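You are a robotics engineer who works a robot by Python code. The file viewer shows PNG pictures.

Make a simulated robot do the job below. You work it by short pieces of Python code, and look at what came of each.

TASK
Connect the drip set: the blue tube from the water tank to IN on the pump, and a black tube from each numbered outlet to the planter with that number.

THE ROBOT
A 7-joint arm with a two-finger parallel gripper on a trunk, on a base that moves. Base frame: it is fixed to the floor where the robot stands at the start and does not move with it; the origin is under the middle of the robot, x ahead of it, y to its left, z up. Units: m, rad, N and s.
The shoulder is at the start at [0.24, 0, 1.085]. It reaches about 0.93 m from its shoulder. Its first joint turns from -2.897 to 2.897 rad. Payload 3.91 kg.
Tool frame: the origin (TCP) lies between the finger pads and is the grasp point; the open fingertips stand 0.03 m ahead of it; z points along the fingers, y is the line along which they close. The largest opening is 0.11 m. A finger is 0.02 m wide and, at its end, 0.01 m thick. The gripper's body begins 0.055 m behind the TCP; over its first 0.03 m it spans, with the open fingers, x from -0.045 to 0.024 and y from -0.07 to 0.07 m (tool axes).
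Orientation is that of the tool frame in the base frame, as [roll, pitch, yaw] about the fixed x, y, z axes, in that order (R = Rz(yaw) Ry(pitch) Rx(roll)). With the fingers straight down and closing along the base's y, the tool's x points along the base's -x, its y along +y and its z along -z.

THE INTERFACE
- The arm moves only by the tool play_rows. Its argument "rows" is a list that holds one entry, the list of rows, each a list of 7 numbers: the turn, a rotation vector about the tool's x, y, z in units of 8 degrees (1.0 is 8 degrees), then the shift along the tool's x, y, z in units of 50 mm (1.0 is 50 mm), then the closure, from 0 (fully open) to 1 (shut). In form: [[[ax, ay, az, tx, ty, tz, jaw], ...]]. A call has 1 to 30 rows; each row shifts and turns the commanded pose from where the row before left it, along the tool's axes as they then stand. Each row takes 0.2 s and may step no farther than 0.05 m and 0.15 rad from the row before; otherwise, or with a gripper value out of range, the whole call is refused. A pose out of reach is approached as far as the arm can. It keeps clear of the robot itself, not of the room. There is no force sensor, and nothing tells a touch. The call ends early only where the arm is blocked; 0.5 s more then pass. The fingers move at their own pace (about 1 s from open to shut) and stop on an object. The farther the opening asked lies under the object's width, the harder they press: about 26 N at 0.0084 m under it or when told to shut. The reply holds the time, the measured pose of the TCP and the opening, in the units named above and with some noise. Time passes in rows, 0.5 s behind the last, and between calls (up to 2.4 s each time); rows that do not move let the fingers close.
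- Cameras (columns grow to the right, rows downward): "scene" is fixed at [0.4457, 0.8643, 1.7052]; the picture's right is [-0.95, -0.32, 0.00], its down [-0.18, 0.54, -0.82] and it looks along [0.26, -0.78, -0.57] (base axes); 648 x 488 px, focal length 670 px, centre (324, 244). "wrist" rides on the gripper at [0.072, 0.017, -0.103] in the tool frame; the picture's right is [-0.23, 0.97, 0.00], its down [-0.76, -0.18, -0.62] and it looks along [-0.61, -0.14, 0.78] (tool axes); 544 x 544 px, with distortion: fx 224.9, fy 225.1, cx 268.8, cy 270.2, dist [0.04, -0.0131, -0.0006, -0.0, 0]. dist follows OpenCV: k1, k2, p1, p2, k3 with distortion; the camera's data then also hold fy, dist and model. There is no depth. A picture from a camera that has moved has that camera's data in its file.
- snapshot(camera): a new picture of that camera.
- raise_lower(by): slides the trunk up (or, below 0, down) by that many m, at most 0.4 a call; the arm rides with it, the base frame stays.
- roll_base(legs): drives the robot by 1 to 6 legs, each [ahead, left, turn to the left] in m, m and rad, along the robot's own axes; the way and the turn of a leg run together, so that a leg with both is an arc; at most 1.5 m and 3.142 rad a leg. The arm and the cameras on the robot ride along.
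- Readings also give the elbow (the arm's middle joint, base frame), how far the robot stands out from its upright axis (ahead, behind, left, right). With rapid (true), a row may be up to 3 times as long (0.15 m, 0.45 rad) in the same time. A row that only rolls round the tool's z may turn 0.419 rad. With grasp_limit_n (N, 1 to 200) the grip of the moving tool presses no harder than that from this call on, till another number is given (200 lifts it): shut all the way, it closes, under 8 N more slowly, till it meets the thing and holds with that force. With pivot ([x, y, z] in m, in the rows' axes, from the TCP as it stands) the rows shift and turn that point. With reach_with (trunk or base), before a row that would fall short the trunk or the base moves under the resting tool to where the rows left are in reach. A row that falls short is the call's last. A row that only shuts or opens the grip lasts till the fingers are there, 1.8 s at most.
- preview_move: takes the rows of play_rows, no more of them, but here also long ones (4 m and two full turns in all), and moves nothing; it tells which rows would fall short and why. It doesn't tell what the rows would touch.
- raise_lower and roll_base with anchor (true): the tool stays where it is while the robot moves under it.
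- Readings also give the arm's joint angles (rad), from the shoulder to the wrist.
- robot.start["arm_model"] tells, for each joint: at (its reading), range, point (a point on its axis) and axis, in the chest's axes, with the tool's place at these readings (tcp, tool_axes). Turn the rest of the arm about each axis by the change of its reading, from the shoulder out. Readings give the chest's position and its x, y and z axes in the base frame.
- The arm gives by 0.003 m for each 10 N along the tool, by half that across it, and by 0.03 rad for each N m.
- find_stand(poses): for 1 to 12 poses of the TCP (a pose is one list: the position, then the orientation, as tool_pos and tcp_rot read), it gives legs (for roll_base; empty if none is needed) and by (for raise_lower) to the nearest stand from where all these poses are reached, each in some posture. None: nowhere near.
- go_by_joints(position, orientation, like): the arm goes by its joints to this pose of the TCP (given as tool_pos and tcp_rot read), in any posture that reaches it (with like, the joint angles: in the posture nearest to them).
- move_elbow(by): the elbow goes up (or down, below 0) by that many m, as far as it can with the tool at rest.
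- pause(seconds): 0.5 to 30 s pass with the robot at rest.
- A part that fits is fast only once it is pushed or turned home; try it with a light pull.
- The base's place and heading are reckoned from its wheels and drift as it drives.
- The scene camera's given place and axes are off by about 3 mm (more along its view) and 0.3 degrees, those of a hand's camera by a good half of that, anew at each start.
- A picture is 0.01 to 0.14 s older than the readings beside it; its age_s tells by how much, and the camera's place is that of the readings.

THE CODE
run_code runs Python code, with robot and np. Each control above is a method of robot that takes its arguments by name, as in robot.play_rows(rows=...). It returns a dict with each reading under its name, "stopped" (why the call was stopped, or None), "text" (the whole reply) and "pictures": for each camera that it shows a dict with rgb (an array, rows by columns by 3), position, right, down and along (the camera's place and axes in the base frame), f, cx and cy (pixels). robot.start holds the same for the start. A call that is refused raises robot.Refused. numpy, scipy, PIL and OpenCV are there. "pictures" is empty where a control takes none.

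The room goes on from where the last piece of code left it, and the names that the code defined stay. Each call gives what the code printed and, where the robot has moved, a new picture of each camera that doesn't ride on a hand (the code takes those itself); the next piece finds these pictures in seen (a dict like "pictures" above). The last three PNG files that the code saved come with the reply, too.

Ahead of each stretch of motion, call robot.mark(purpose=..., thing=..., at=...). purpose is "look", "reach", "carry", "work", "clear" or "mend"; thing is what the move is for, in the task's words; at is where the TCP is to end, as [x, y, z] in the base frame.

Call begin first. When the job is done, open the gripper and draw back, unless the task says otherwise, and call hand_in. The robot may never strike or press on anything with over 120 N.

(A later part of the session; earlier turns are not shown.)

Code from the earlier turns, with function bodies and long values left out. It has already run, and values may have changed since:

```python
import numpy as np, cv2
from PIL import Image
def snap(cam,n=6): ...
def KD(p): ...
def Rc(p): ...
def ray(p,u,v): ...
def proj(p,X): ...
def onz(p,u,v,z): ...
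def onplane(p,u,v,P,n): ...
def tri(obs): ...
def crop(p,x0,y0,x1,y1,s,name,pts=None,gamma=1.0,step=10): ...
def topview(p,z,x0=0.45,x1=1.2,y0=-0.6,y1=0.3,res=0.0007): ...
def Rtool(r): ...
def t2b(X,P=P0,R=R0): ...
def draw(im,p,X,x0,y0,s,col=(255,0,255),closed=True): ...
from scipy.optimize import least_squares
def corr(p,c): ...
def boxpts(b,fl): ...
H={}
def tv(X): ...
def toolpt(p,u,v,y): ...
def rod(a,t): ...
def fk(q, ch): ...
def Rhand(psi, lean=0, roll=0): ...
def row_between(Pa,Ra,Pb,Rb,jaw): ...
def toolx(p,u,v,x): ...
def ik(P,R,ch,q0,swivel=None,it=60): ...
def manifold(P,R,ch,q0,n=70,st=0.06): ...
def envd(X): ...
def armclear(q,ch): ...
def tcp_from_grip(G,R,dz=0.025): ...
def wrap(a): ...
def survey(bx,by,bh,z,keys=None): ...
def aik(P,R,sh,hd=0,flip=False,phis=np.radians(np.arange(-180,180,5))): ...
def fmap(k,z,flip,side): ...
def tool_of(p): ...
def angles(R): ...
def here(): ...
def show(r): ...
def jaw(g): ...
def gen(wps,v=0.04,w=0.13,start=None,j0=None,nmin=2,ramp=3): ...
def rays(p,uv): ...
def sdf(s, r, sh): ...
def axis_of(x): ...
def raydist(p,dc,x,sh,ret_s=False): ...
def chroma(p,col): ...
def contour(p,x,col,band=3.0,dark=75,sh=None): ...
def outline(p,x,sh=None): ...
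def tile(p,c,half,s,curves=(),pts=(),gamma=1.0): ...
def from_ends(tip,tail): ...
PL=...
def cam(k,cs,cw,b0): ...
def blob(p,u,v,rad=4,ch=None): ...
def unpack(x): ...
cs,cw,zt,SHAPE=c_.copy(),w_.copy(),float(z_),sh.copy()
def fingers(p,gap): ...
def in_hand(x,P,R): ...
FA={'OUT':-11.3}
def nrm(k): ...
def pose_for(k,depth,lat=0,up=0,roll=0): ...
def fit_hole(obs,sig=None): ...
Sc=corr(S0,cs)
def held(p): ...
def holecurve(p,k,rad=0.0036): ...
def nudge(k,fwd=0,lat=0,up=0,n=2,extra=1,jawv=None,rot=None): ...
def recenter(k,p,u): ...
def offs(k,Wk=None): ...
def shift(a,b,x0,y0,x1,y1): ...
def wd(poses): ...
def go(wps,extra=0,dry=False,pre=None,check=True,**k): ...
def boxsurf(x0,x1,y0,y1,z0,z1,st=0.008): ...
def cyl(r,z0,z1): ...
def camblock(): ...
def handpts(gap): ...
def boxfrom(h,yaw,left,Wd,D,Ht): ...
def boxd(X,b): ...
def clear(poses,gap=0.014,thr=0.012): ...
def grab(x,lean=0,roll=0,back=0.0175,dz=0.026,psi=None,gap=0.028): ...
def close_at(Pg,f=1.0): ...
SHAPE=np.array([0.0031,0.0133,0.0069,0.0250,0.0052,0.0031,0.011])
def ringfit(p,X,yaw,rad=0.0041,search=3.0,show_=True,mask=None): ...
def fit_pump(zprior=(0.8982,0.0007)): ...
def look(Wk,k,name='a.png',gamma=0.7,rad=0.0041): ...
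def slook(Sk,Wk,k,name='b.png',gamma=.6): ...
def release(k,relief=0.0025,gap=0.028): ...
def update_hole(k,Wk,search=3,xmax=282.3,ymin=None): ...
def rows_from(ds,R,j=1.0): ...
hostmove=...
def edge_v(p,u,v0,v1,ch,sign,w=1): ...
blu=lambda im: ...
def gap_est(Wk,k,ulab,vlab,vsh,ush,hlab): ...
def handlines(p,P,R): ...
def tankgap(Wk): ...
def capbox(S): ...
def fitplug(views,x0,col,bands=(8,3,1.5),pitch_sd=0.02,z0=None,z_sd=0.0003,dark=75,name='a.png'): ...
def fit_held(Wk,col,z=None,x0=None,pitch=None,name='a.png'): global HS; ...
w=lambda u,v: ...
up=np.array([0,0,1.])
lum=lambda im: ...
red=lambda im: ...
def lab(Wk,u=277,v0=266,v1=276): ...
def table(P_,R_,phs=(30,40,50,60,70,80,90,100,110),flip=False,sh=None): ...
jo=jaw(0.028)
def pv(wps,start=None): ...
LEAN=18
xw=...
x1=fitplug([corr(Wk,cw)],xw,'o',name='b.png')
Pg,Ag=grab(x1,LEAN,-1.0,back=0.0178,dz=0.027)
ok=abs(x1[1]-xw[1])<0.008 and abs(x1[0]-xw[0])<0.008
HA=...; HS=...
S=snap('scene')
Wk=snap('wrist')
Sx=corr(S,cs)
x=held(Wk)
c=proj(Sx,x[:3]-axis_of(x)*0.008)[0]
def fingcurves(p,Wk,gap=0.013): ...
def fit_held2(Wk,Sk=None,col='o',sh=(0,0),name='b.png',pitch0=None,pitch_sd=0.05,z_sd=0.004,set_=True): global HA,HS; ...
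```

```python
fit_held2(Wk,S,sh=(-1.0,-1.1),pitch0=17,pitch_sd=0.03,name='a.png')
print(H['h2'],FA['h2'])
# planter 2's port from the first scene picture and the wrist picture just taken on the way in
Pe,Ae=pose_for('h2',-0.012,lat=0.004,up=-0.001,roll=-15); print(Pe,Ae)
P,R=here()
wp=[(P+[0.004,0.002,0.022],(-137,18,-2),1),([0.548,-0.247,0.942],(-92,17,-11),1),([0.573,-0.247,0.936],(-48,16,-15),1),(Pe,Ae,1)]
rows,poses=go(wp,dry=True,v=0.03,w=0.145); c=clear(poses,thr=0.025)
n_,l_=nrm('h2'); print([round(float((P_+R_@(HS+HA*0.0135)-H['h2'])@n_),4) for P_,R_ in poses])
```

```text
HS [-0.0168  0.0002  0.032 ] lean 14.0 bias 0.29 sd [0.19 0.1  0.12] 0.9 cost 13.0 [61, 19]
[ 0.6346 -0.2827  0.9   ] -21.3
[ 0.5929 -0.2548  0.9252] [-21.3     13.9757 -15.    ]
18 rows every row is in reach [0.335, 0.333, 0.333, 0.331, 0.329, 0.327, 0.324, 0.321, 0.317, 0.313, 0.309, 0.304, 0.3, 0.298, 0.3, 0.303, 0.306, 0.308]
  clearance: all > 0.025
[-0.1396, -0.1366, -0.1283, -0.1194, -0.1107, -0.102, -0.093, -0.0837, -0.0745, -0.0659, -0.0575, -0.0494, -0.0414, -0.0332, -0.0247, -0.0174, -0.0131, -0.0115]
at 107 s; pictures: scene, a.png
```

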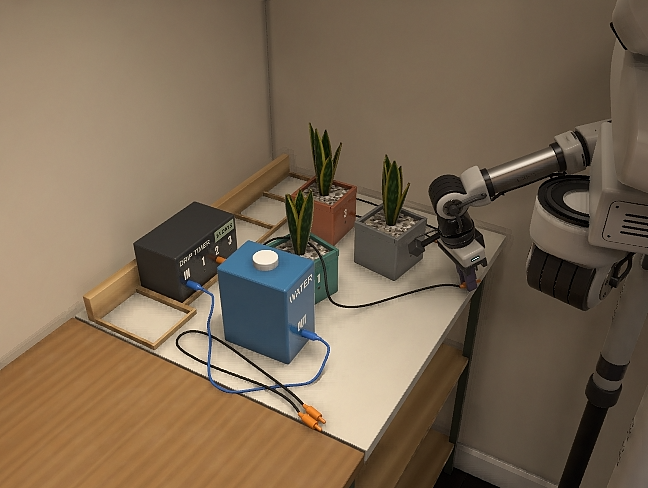

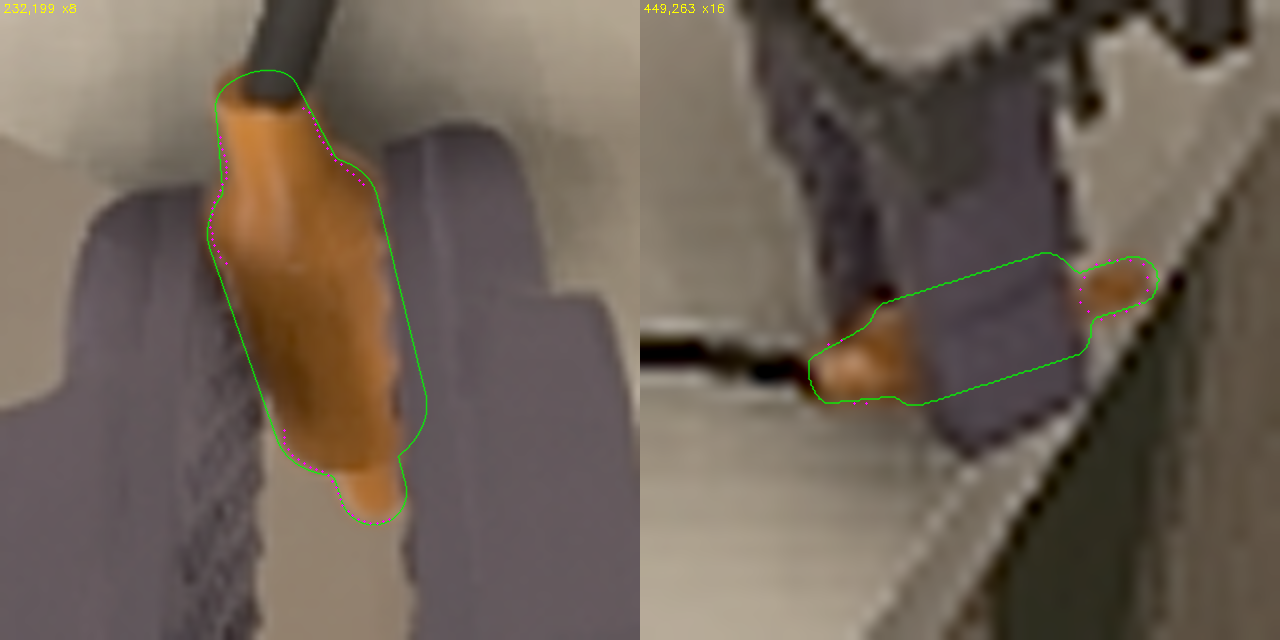

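```python
fit_held2(Wk,S,sh=(-1.0,-1.1),pitch0=16.5,pitch_sd=0.004,name=None)
Pe,Ae=pose_for('h2',-0.012,lat=0.004,up=-0.001,roll=-15); wp[-1]=(Pe,Ae,1)
robot.mark(purpose='carry',thing='black tube to planter 2',at=[float(i) for i in Pe])
go(wp,v=0.03,w=0.145)
S=snap('scene'); Wk=snap('wrist'); S_h2=S; W_h2=Wk
Image.fromarray(Wk['rgb']).resize((1088,1088),Image.LANCZOS).save('c.png')
look(Wk,'h2'); slook(S,Wk,'h2')
```

```text
HS [-0.0167  0.0003  0.032 ] lean 16.3 bias 0.17 sd [0.34 0.11 0.47] 0.4 cost 16.9 [58, 19]
t 110.7 stop None | P [ 0.5905 -0.2563  0.9211] ang [-21.58  16.09 -14.78] read [0.592, -0.2554, 0.9227] gap 0.013 
  q [1.991, 1.864, -1.829, 2.48, -1.995, 1.208, -2.196] elbow [0.2427, -0.3003, 1.246] chest [0.2551, 0.0312, 1.1541]
  n 18 err mm [-1.2662 -1.4374 -2.9152] deg [ 0.2659  0.0698 -0.3149]
tip depth,lat,up mm [-12.76   2.09  -4.05] yaw,pitch [-0.31 -0.16]
at 111 s; pictures: scene, c.png, a.png, b.png
```

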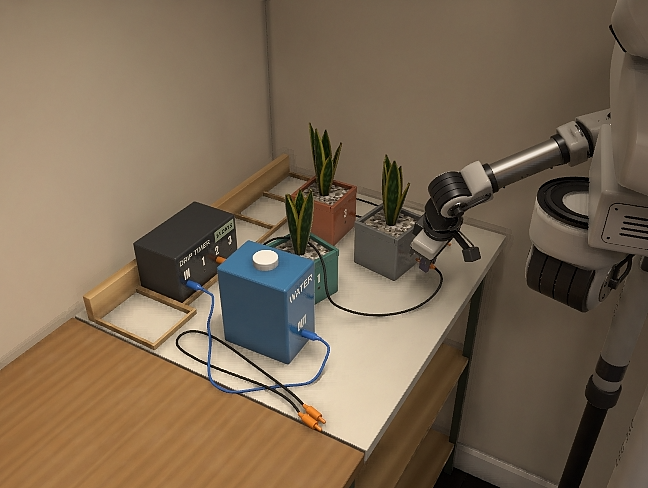

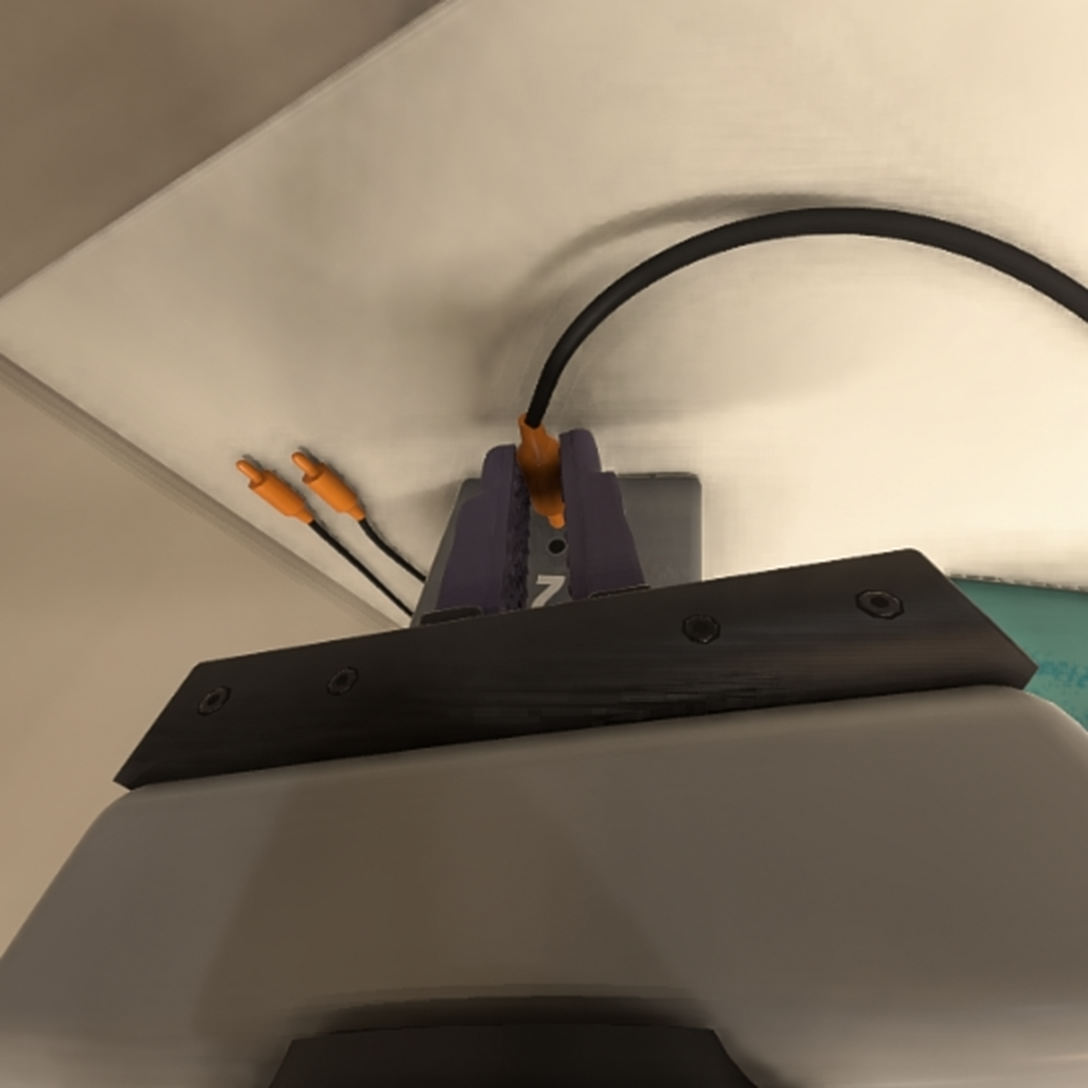

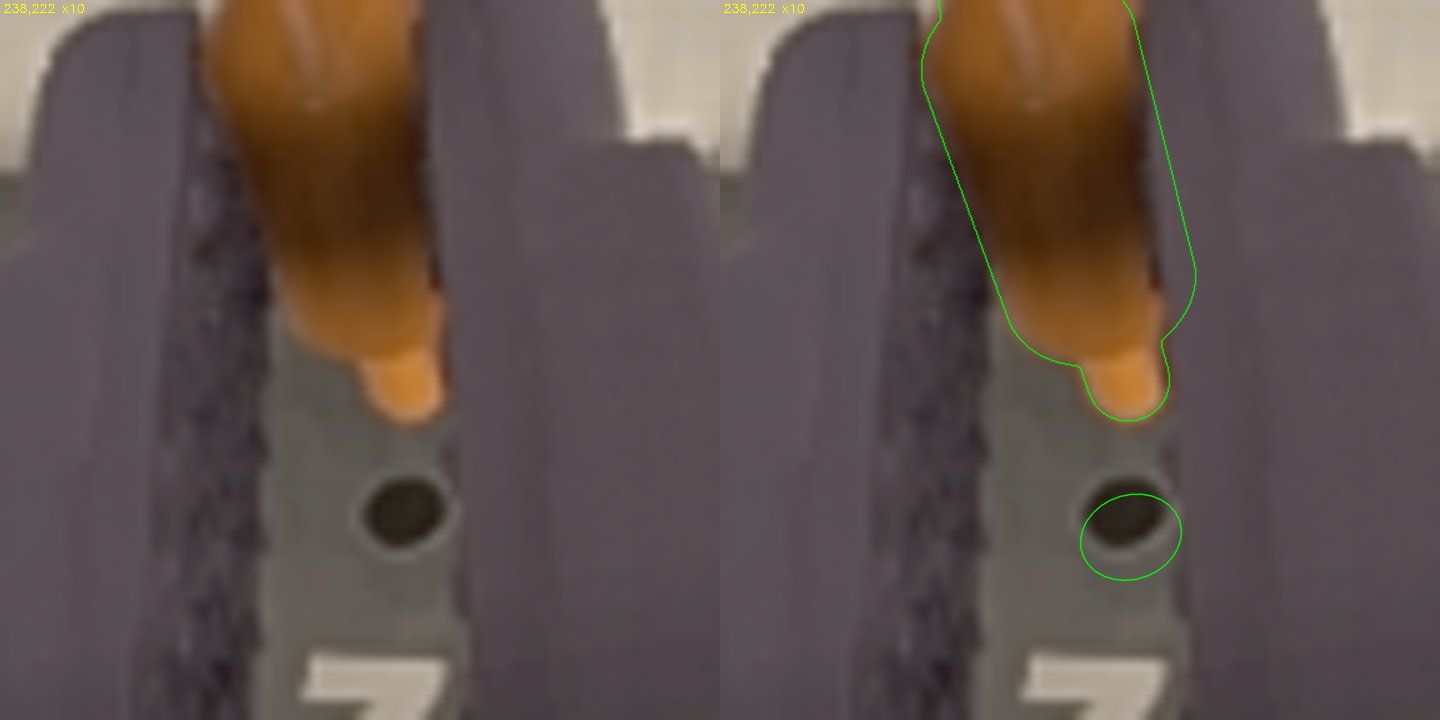

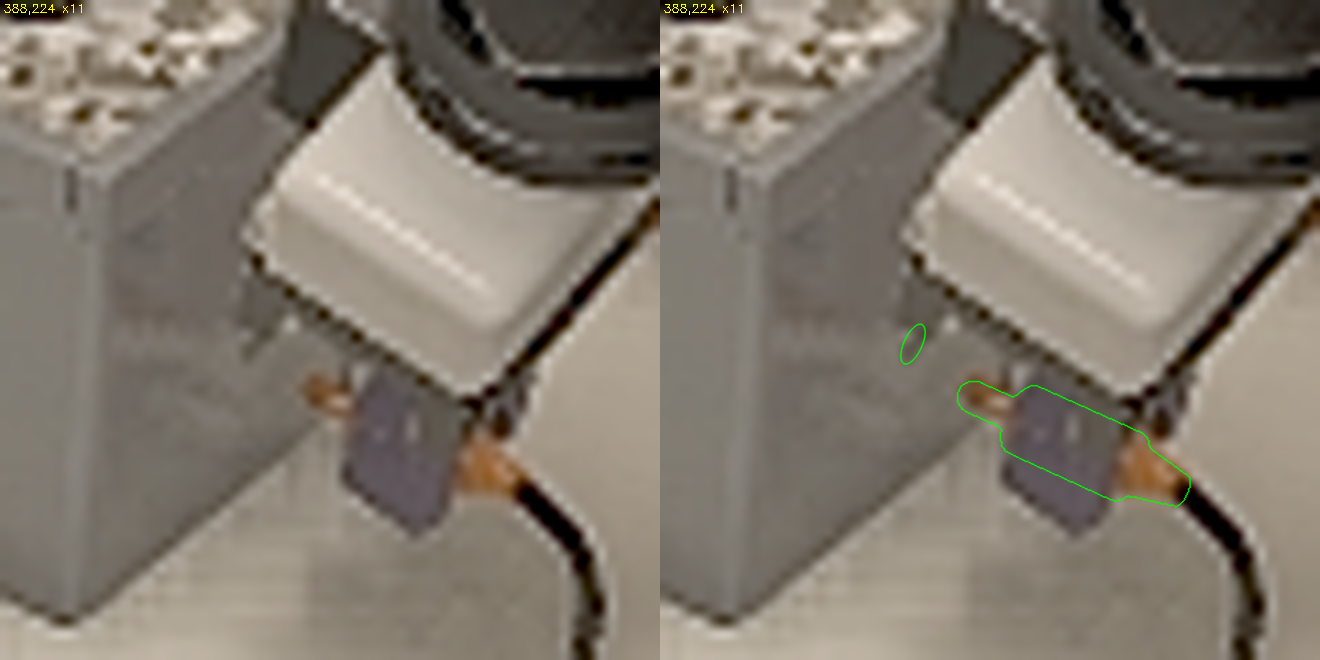

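```python
def scene_shift(Sk,Wk,col='o'):
    s=corr(Sk,cs); x=held(Wk); y=np.zeros(3); y[2]=0.2
    for band in (3.5,2.2):
        s2=dict(s); s2['cx']=s['cx']+y[0]; s2['cy']=s['cy']+y[1]
        pts=contour(s2,x,col,band,dark=0); d,s_=raydist(s2,rays(s2,pts),x,SHAPE,True); pts=pts[(s_>0.002)|(s_<-0.03)]
        def f(y):
            s2=dict(s); s2['cx']=s['cx']+y[0]; s2['cy']=s['cy']+y[1]; return np.r_[(raydist(s2,rays(s2,pts),x,SHAPE)+y[2])/0.5,(y[2]-0.2)/0.2]
        y=least_squares(f,y,loss='soft_l1',diff_step=None,x_scale=0.3).x
    s2=dict(s); s2['cx']=s['cx']+y[0]; s2['cy']=s['cy']+y[1]; print('  scene shift',y,len(pts)); return s2,pts
Wk=snap('wrist'); p=corr(Wk,cw)
s2,pts=scene_shift(S,Wk)
us=blob(Sc,*proj(Sc,H['h2'])[0],rad=3); uw=blob(p,278.1,272.8,rad=6); print(us,proj(Sc,H['h2'])[0],uw)
X=fit_hole([(s2,us),(p,uw)])
print('z-plane',onz(p,*uw,0.8975))
c=proj(s2,H['h2'])[0]+[8,5]
Image.fromarray(np.hstack([tile(s2,c,24,14,[outline(s2,held(Wk))],pts,gamma=.7),tile(Sc,c,24,14,pts=[us],gamma=.7)])).save('a.png')
crop(p,215,225,365,315,7,'b.png',gamma=.7)
print(PL)
```

```text
scene shift [ 0.7016 -0.4606  0.4974] 15
[410.4928 255.    ] [410.501  254.7844] [277.9479 272.7655]
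  hole [ 0.6364 -0.2852  0.8961] sd [0.6758 0.8271 0.7361] res [array([0.  , 0.02]), array([-0.01,  0.03])]
z-plane [ 0.6346 -0.2838  0.8975]
{'b2': array([ 0.681 , -0.1226,  0.8657, -1.657 , -0.0198]), 'b1': array([ 0.7205, -0.1262,  0.8655, -1.6516, -0.0328]), 'a1': array([ 0.6514,  0.1075,  0.8659,  2.977 , -0.0473]), 'a2': array([ 0.6585,  0.1453,  0.8656,  2.9497, -0.0026]), 'B1': array([ 0.5315, -0.2415,  0.8658, -1.7872, -0.0325]), 'B2': array([ 0.5697, -0.2505,  0.8658, -1.7954, -0.0104]), 'c2': array([ 0.571 , -0.444 ,  0.8657,  2.9038,  0.0002]), 'c1': array([ 0.5803, -0.4052,  0.8657,  2.8858,  0.0009])}
at 111 s; pictures: a.png, b.png
```

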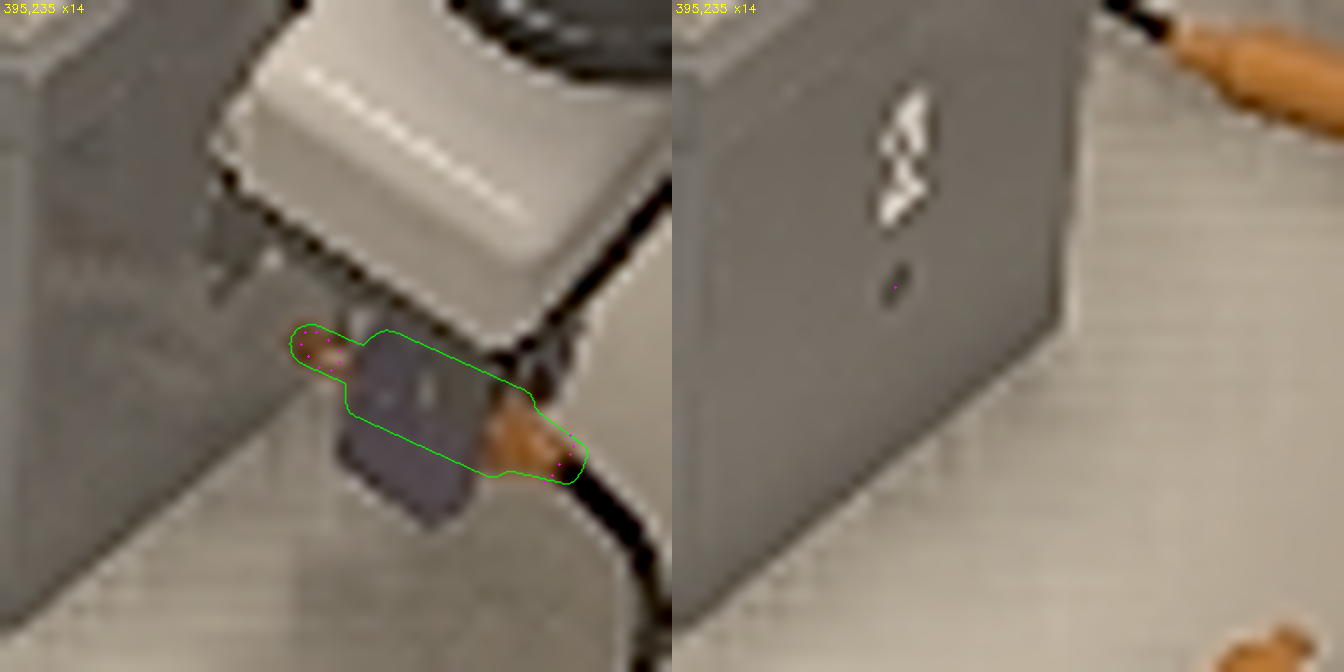

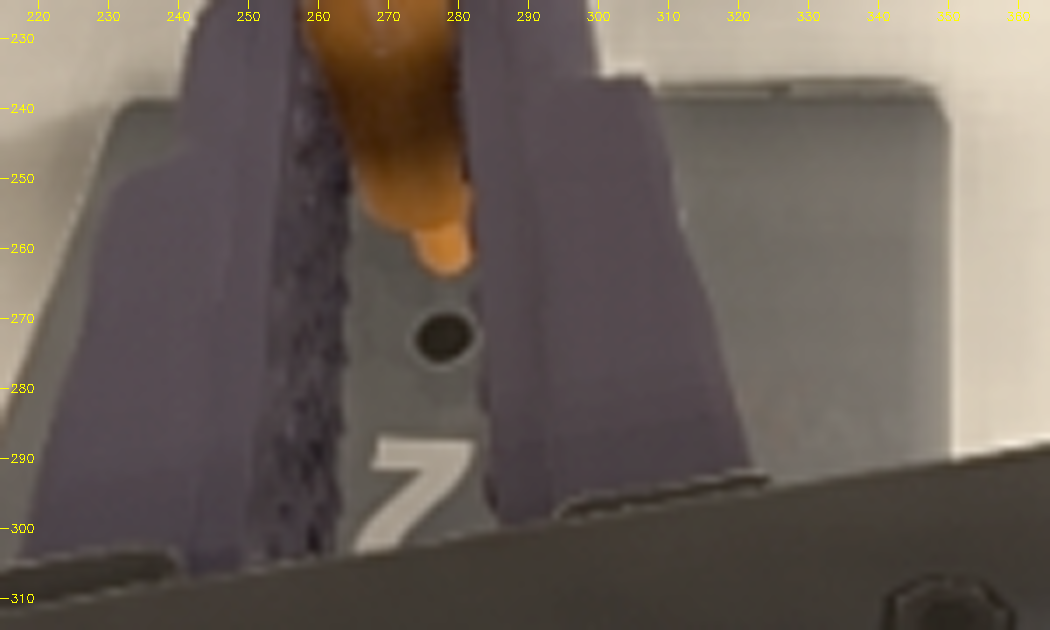

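```python
pts=[onz(p,u,edge_v(p,u,230,246,lum,-1),zt) for u in (234,237,315,322,332,340)]; pts=np.array(pts); print(pts)
dd=np.linalg.svd(pts[:,:2]-pts[:,:2].mean(0))[2][0]; print('face normal',np.degrees(np.arctan2(dd[1],dd[0]))%180-90); n_,l_=nrm('h2'); print((pts-X)@n_)
H['h2']=0.6*X+0.4*onz(p,*uw,0.8975); o=offs('h2',Wk); print(o*1000)
HLAB=(onplane(p,275,edge_v(p,275,283,291,lum,1),H['h2'],n_)-H['h2'])[2]; print('label above port',HLAB)
robot.mark(purpose='work',thing='black tube plug into planter 2',at=[float(i) for i in pose_for('h2',0.0133,roll=-15)[0]])
nudge('h2',-o[0]-0.003,-o[1],-o[2],n=3,extra=1)
S=snap('scene'); Wk=snap('wrist'); look(Wk,'h2'); slook(S,Wk,'h2')
```

```text
[[ 0.6177 -0.3321  0.8591]
 [ 0.6188 -0.3291  0.8591]
 [ 0.6435 -0.2592  0.8591]
 [ 0.6456 -0.2537  0.8591]
 [ 0.6479 -0.2459  0.8591]
 [ 0.6503 -0.24    0.8591]]
face normal -19.436153170114096
[-0.0004 -0.0005 -0.0028 -0.0029 -0.0036 -0.0035]
[-14.4499   3.5321  -0.7111]
label above port 0.013751406692414148
t 111.9 stop None | P [ 0.6013 -0.2635  0.9223] ang [-21.66  16.1  -14.8 ] read [0.6023, -0.2621, 0.9229] gap 0.013 
  q [1.967, 1.862, -1.827, 2.442, -1.981, 1.204, -2.211] elbow [0.2504, -0.3027, 1.246] chest [0.2551, 0.0312, 1.1541]
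  asked [11.45 -3.53  0.71] moved [12.58 -2.87  1.02] rot [-0.02  0.01 -0.09]
tip depth,lat,up mm [-1.87  0.59  0.31] yaw,pitch [-0.4  -0.16]
at 112 s; pictures: scene, a.png, b.png
```

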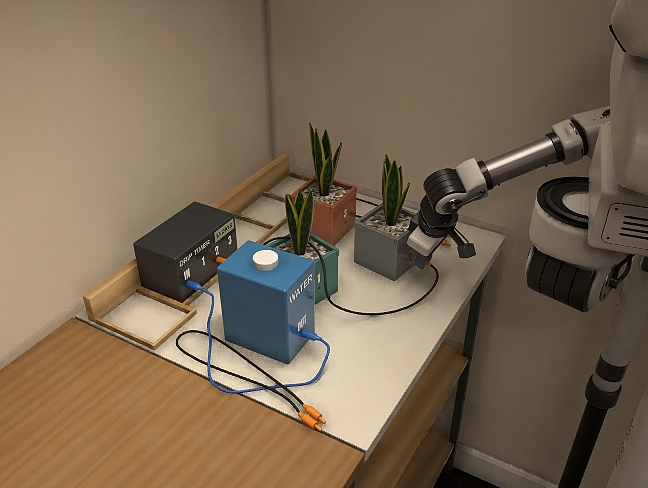

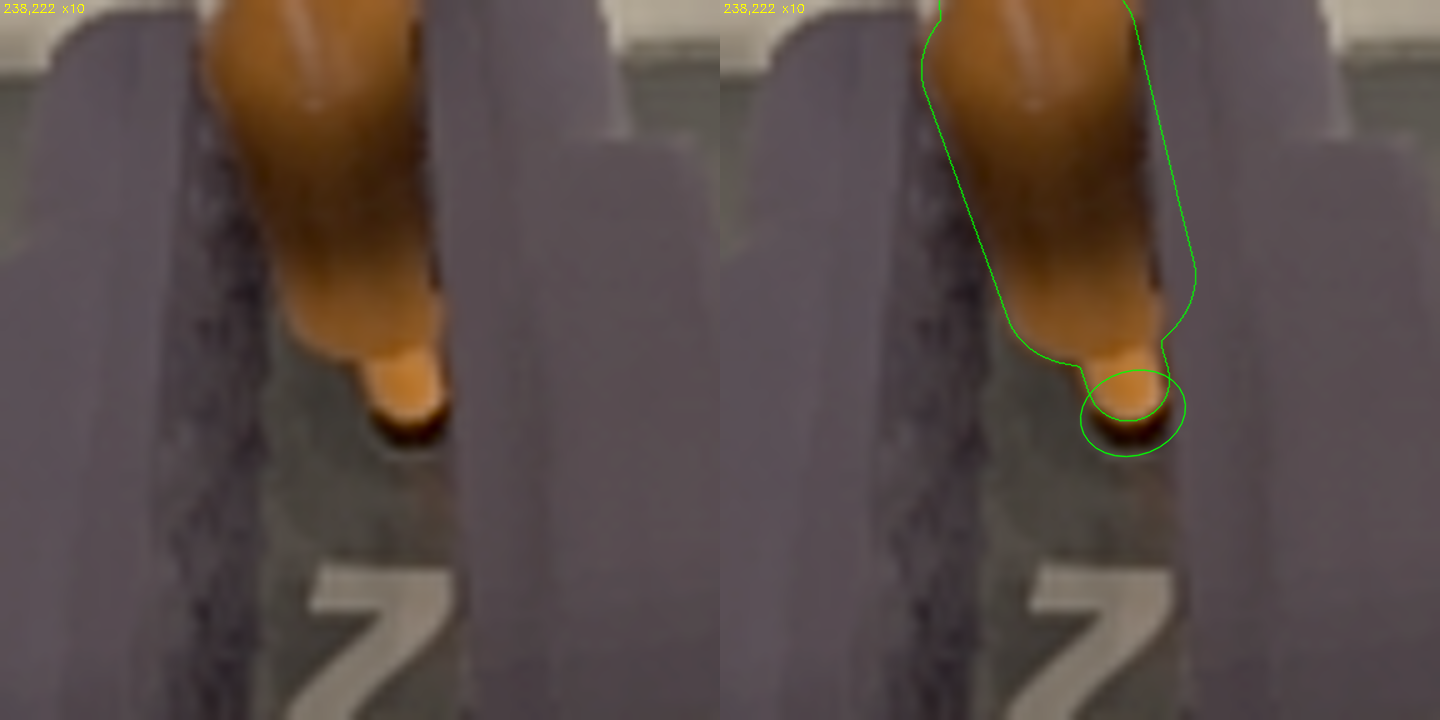

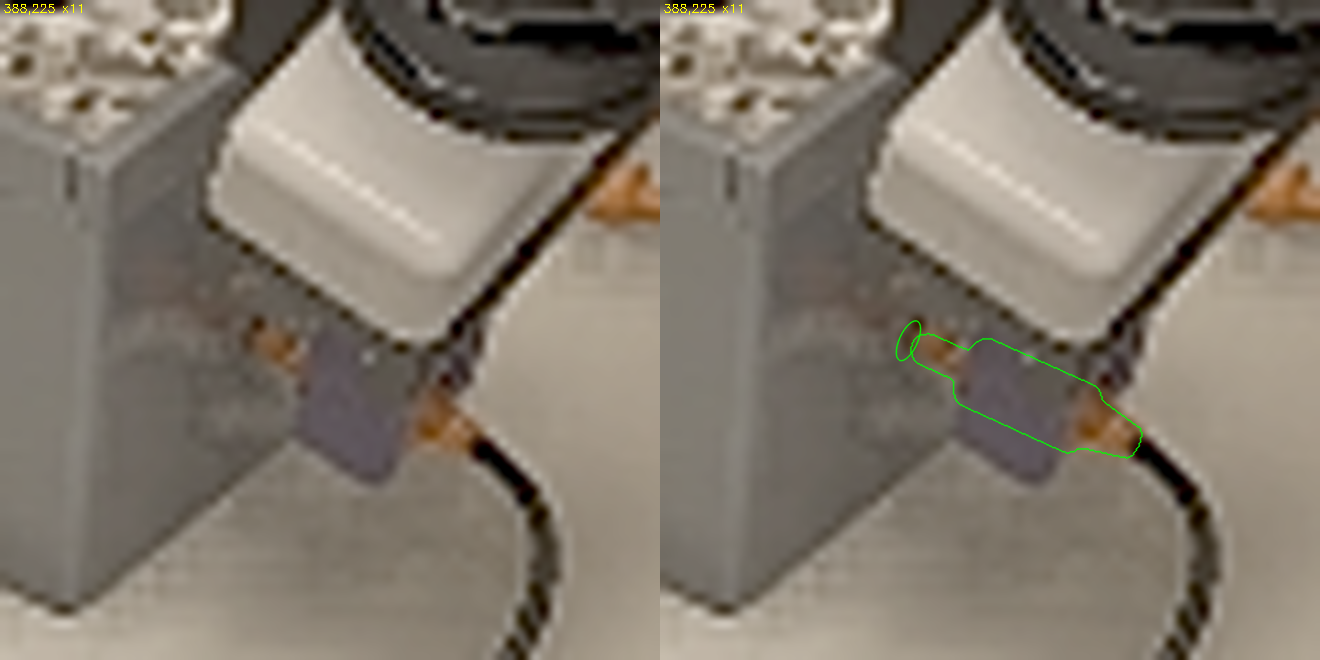

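```python
FA['h2']=-20.2; nn,l=nrm('h2'); P,R=here(); S_pre=S
tipT=HS+HA*0.0133
def rows_about(ds,dpsis,R,j=1.0,piv=None):
    """rows that shift by ds (base frame) and turn about the vertical through the point piv (tool frame)"""
    rows=[]; P=np.zeros(3); piv=np.zeros(3) if piv is None else piv
    for d,a in zip(ds,dpsis):
        Rn=rod([0,0,1],np.radians(a))@R; Pn=P+R@piv+np.array(d)-Rn@piv
        rows.append([float(i) for i in row_between(P,R,Pn,Rn,j)]); P,R=Pn,Rn
    return rows
ds=[nn*0.001-l*0.0005-up*0.0002,nn*0.002,nn*0.003,nn*0.003,nn*0.003,nn*0.003,nn*0.002,nn*0.002]
r=robot.play_rows(rows=[rows_about(ds,[0.8,0.7,0,0,0,0,0,0],R,piv=tipT)]); show(r)
S=snap('scene'); Wk=snap('wrist'); look(Wk,'h2'); slook(S,Wk,'h2')
BOX2=(358,200,392,272); hostmove(S_pre,S,BOX2,0.93)
```

```text
t 113.8 stop None | P [ 0.6162 -0.27    0.9241] ang [-19.96  15.64 -14.81] read [0.619, -0.2701, 0.9232] gap 0.013 
  q [1.929, 1.861, -1.826, 2.391, -1.955, 1.192, -2.255] elbow [0.2639, -0.3073, 1.2501] chest [0.2552, 0.0311, 1.1541]
tip depth,lat,up mm [14.35  0.76  1.77] yaw,pitch [ 0.08 -0.6 ]
  host moved mm [ 6.3 -1.8  0. ] match 0.93
at 114 s; pictures: scene, a.png, b.png
```

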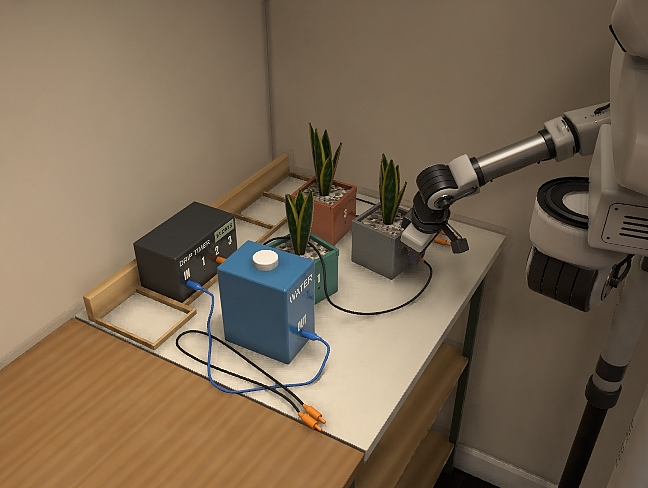

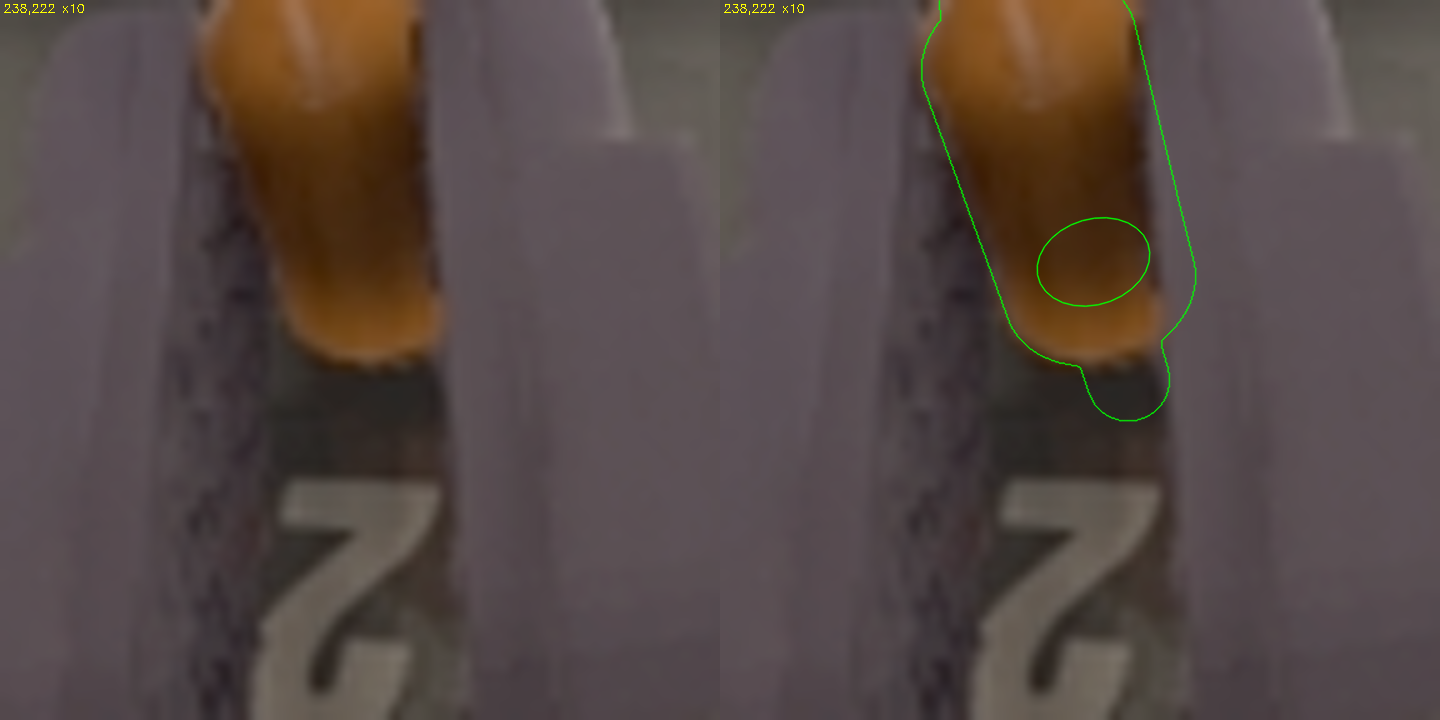

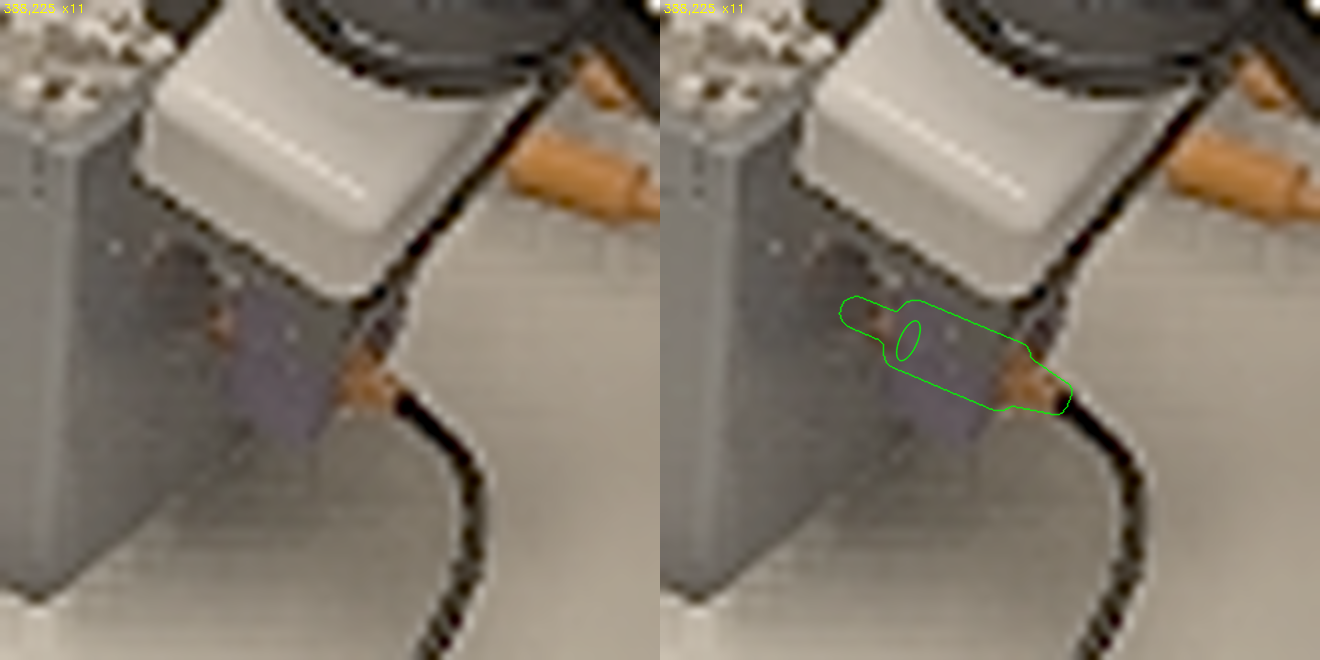

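```python
def gapnow(Wk,k,ulab=274,vr=(261,276),ush=275,vsr=(253,264),hl=None):
    p=corr(Wk,cw); vl=edge_v(p,ulab,*vr,lambda im: im[...,2],1); vs=edge_v(p,ush,*vsr,lambda im: im[...,0]-im[...,2],-1)
    x=held(Wk); n,l=nrm(k); P,R=tool_of(Wk)
    # shoulder rim point that forms the outline: the one farthest down in the picture
    a=axis_of(x); e1=np.cross(a,[0,0,1]); e1/=np.linalg.norm(e1); e2=np.cross(e1,a); t=np.linspace(0,2*np.pi,180)[:,None]
    rim=x[:3]+0.0069*(np.cos(t)*e1+np.sin(t)*e2); uv=proj(p,rim); i=np.argmax(uv[:,1]-5*np.abs(uv[:,0]-ush)); o,d=ray(p,ush,vs); T=o+d*((rim[i]-o)@d); C=x[:3]+T-rim[i]
    L=onz(p,ulab,vl,C[2]+(HLAB if hl is None else hl)); g=(L-C)@n*1000; print('  label %.2f shoulder %.2f gap %.2f mm'%(vl,vs,g)); return g
gapnow(Wk,'h2')
nudge('h2',-0.0088,0,0,n=3,extra=1)
S=snap('scene'); Wk=snap('wrist'); look(Wk,'h2'); hostmove(S_pre,S,BOX2,0.93); gapnow(Wk,'h2',vr=(268,282),vsr=(253,260),ush=271)
```

```text
label 269.55 shoulder 257.60 gap 4.75 mm
t 115.0 stop None | P [ 0.6108 -0.269   0.9241] ang [-19.91  15.92 -14.73] read [0.6104, -0.2672, 0.9216] gap 0.013 
  q [1.953, 1.864, -1.827, 2.414, -1.967, 1.185, -2.251] elbow [0.2544, -0.3041, 1.2499] chest [0.2552, 0.0313, 1.1541]
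  asked [-8.8  0.   0. ] moved [-5.43 -0.9   0.02] rot [-0.02 -0.29  0.11]
tip depth,lat,up mm [ 9.05 -0.02  1.96] yaw,pitch [ 0.2  -0.33]
  host moved mm [ 4.6 -1.5  0. ] match 0.90
  label 273.85 shoulder 257.30 gap 10.00 mm
at 115 s; pictures: scene, a.png
```

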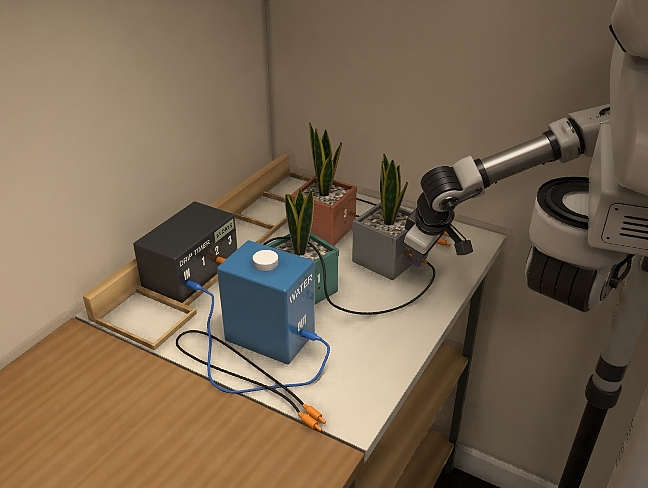

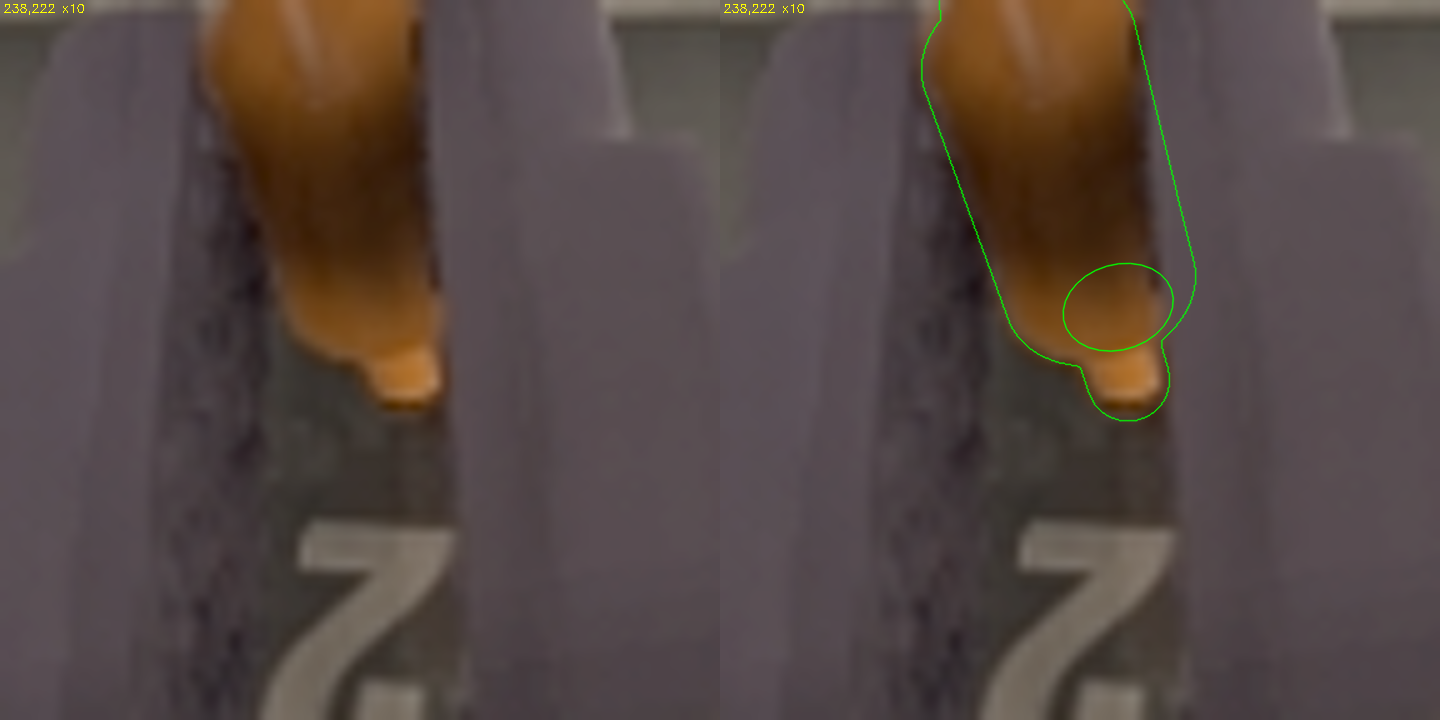

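```python
P,R=here(); nn,l=nrm('h2'); S_a=S
r=robot.play_rows(rows=[rows_from([nn*0.045,nn*0],R)]); show(r)
S=snap('scene'); Wk=snap('wrist'); look(Wk,'h2'); slook(S,Wk,'h2'); dH=hostmove(S_pre,S,BOX2,0.93); gapnow(Wk,'h2')
```

```text
t 115.5 stop None | P [ 0.6531 -0.2833  0.9232] ang [-20.03  15.97 -15.01] read [0.6526, -0.2824, 0.9232] gap 0.0126 
  q [1.84, 1.838, -1.826, 2.288, -1.934, 1.203, -2.274] elbow [0.294, -0.3191, 1.2412] chest [0.2556, 0.0313, 1.155]
tip depth,lat,up mm [53.73  0.89  1.07] yaw,pitch [ 0.09 -0.28]
  host moved mm [ 38.8 -13.1   0. ] match 0.56
  label 269.30 shoulder 257.55 gap 4.47 mm
at 116 s; pictures: scene, a.png, b.png
```

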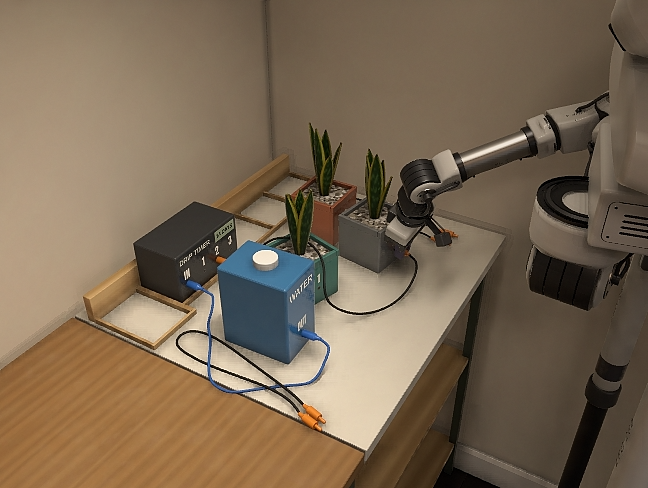

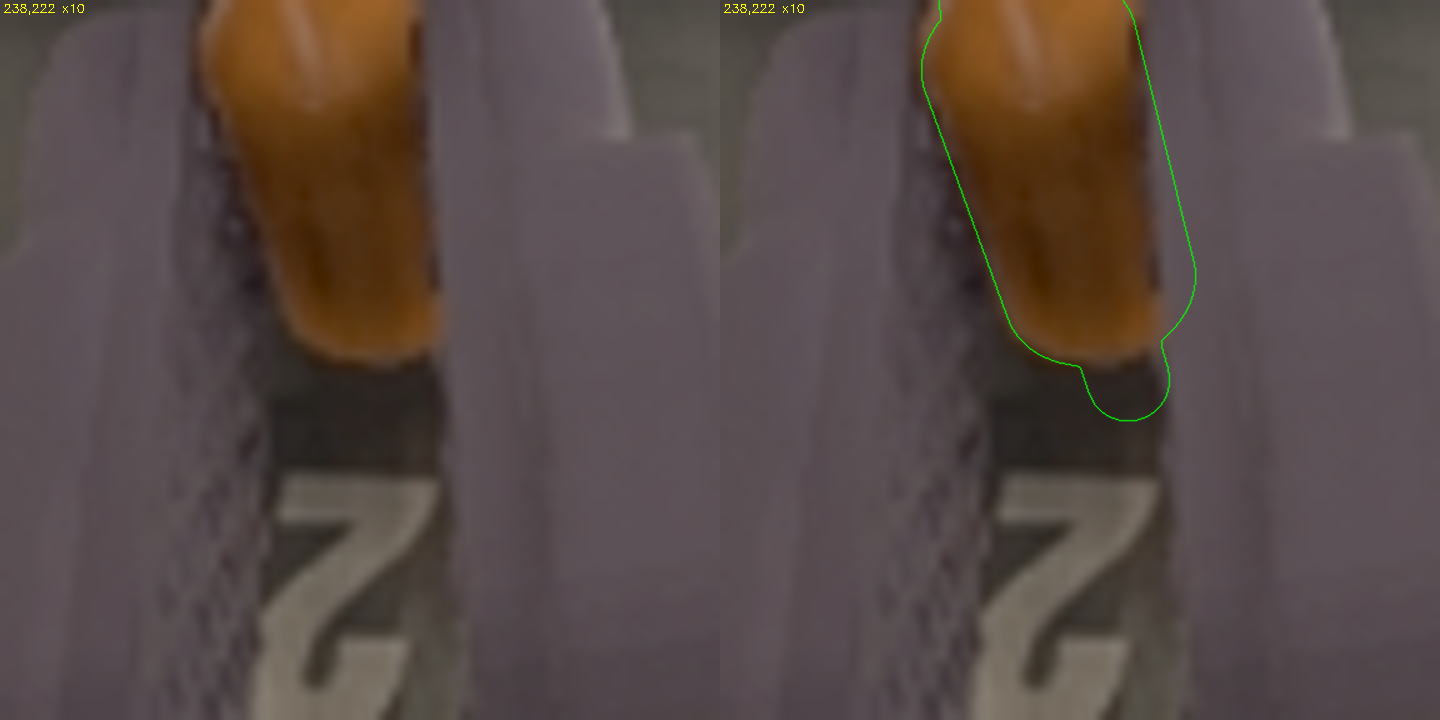

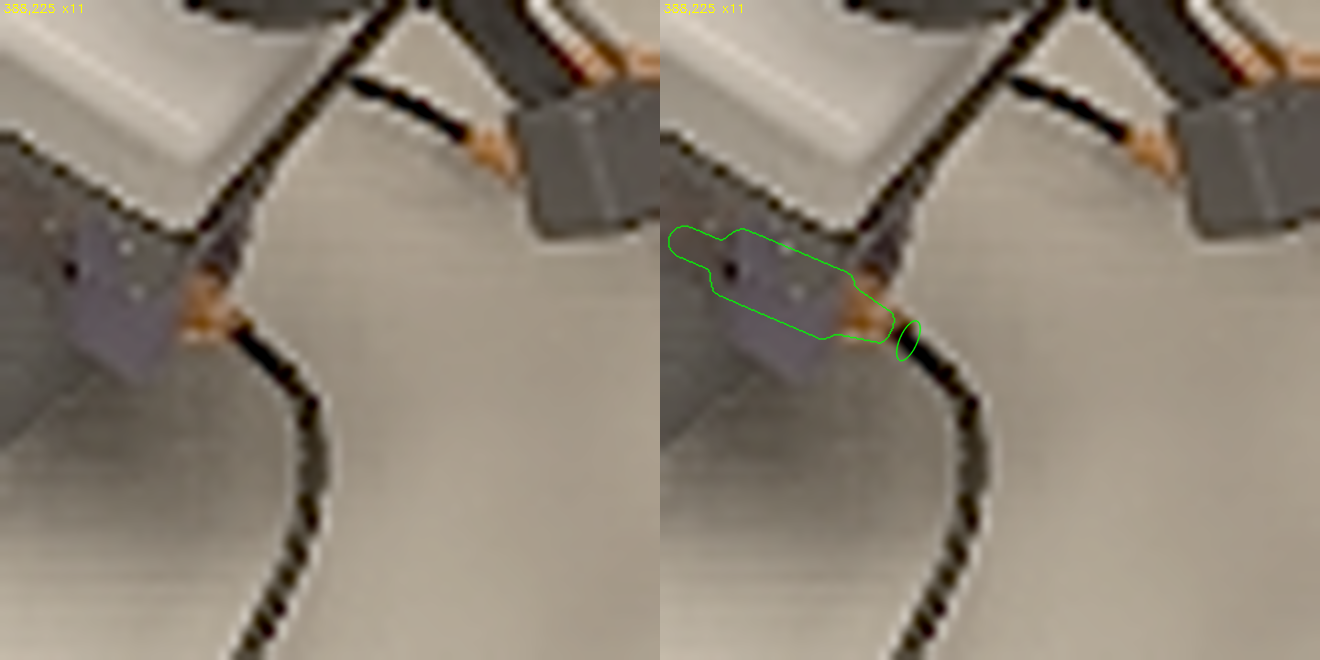

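```python
P,R=here(); nn,l=nrm('h2'); n3,l3=nrm('h3'); mouth=HS+HA*0.0045
robot.mark(purpose='work',thing='black tube plug into planter 2, braced on planter 3',at=[float(i) for i in P+nn*0.02-l*0.014+n3*0.018])
f=np.array([0.12,0.22,0.26,0.24,0.16])
ds=[(nn*0.02-l*0.014)*k for k in f]+[n3*0.005,n3*0.005,n3*0.005,n3*0.003]
dp=[8.5*k for k in f]+[0]*4
rows=rows_about(ds,dp,R,piv=mouth); print(robot.preview_move(rows=[rows])['text'])
S_b=S
r=robot.play_rows(rows=[rows]); show(r); FA['h2']=-11.5
S=snap('scene'); Wk=snap('wrist'); look(Wk,'h2'); gapnow(Wk,'h2')
BOX3=(305,120,345,200); hostmove(S_pre,S,BOX3,1.0)
crop(S,270,110,480,330,5,'b.png',gamma=.75)
```

```text
every row is in reach
t 117.7 stop None | P [ 0.6795 -0.3111  0.9233] ang [-11.59  15.43 -14.92] read [0.6795, -0.3099, 0.9225] gap 0.0126 
  q [1.808, 1.833, -1.836, 2.164, -1.887, 1.121, -2.51] elbow [0.3053, -0.3193, 1.2405] chest [0.252, 0.0309, 1.1558]
tip depth,lat,up mm [ 85.78 -23.72   0.89] yaw,pitch [-0.31 -0.8 ]
  label 265.55 shoulder 257.55 gap 0.04 mm
  host moved mm [0.3 0.  0. ] match 0.98
at 118 s; pictures: scene, a.png, b.png
```

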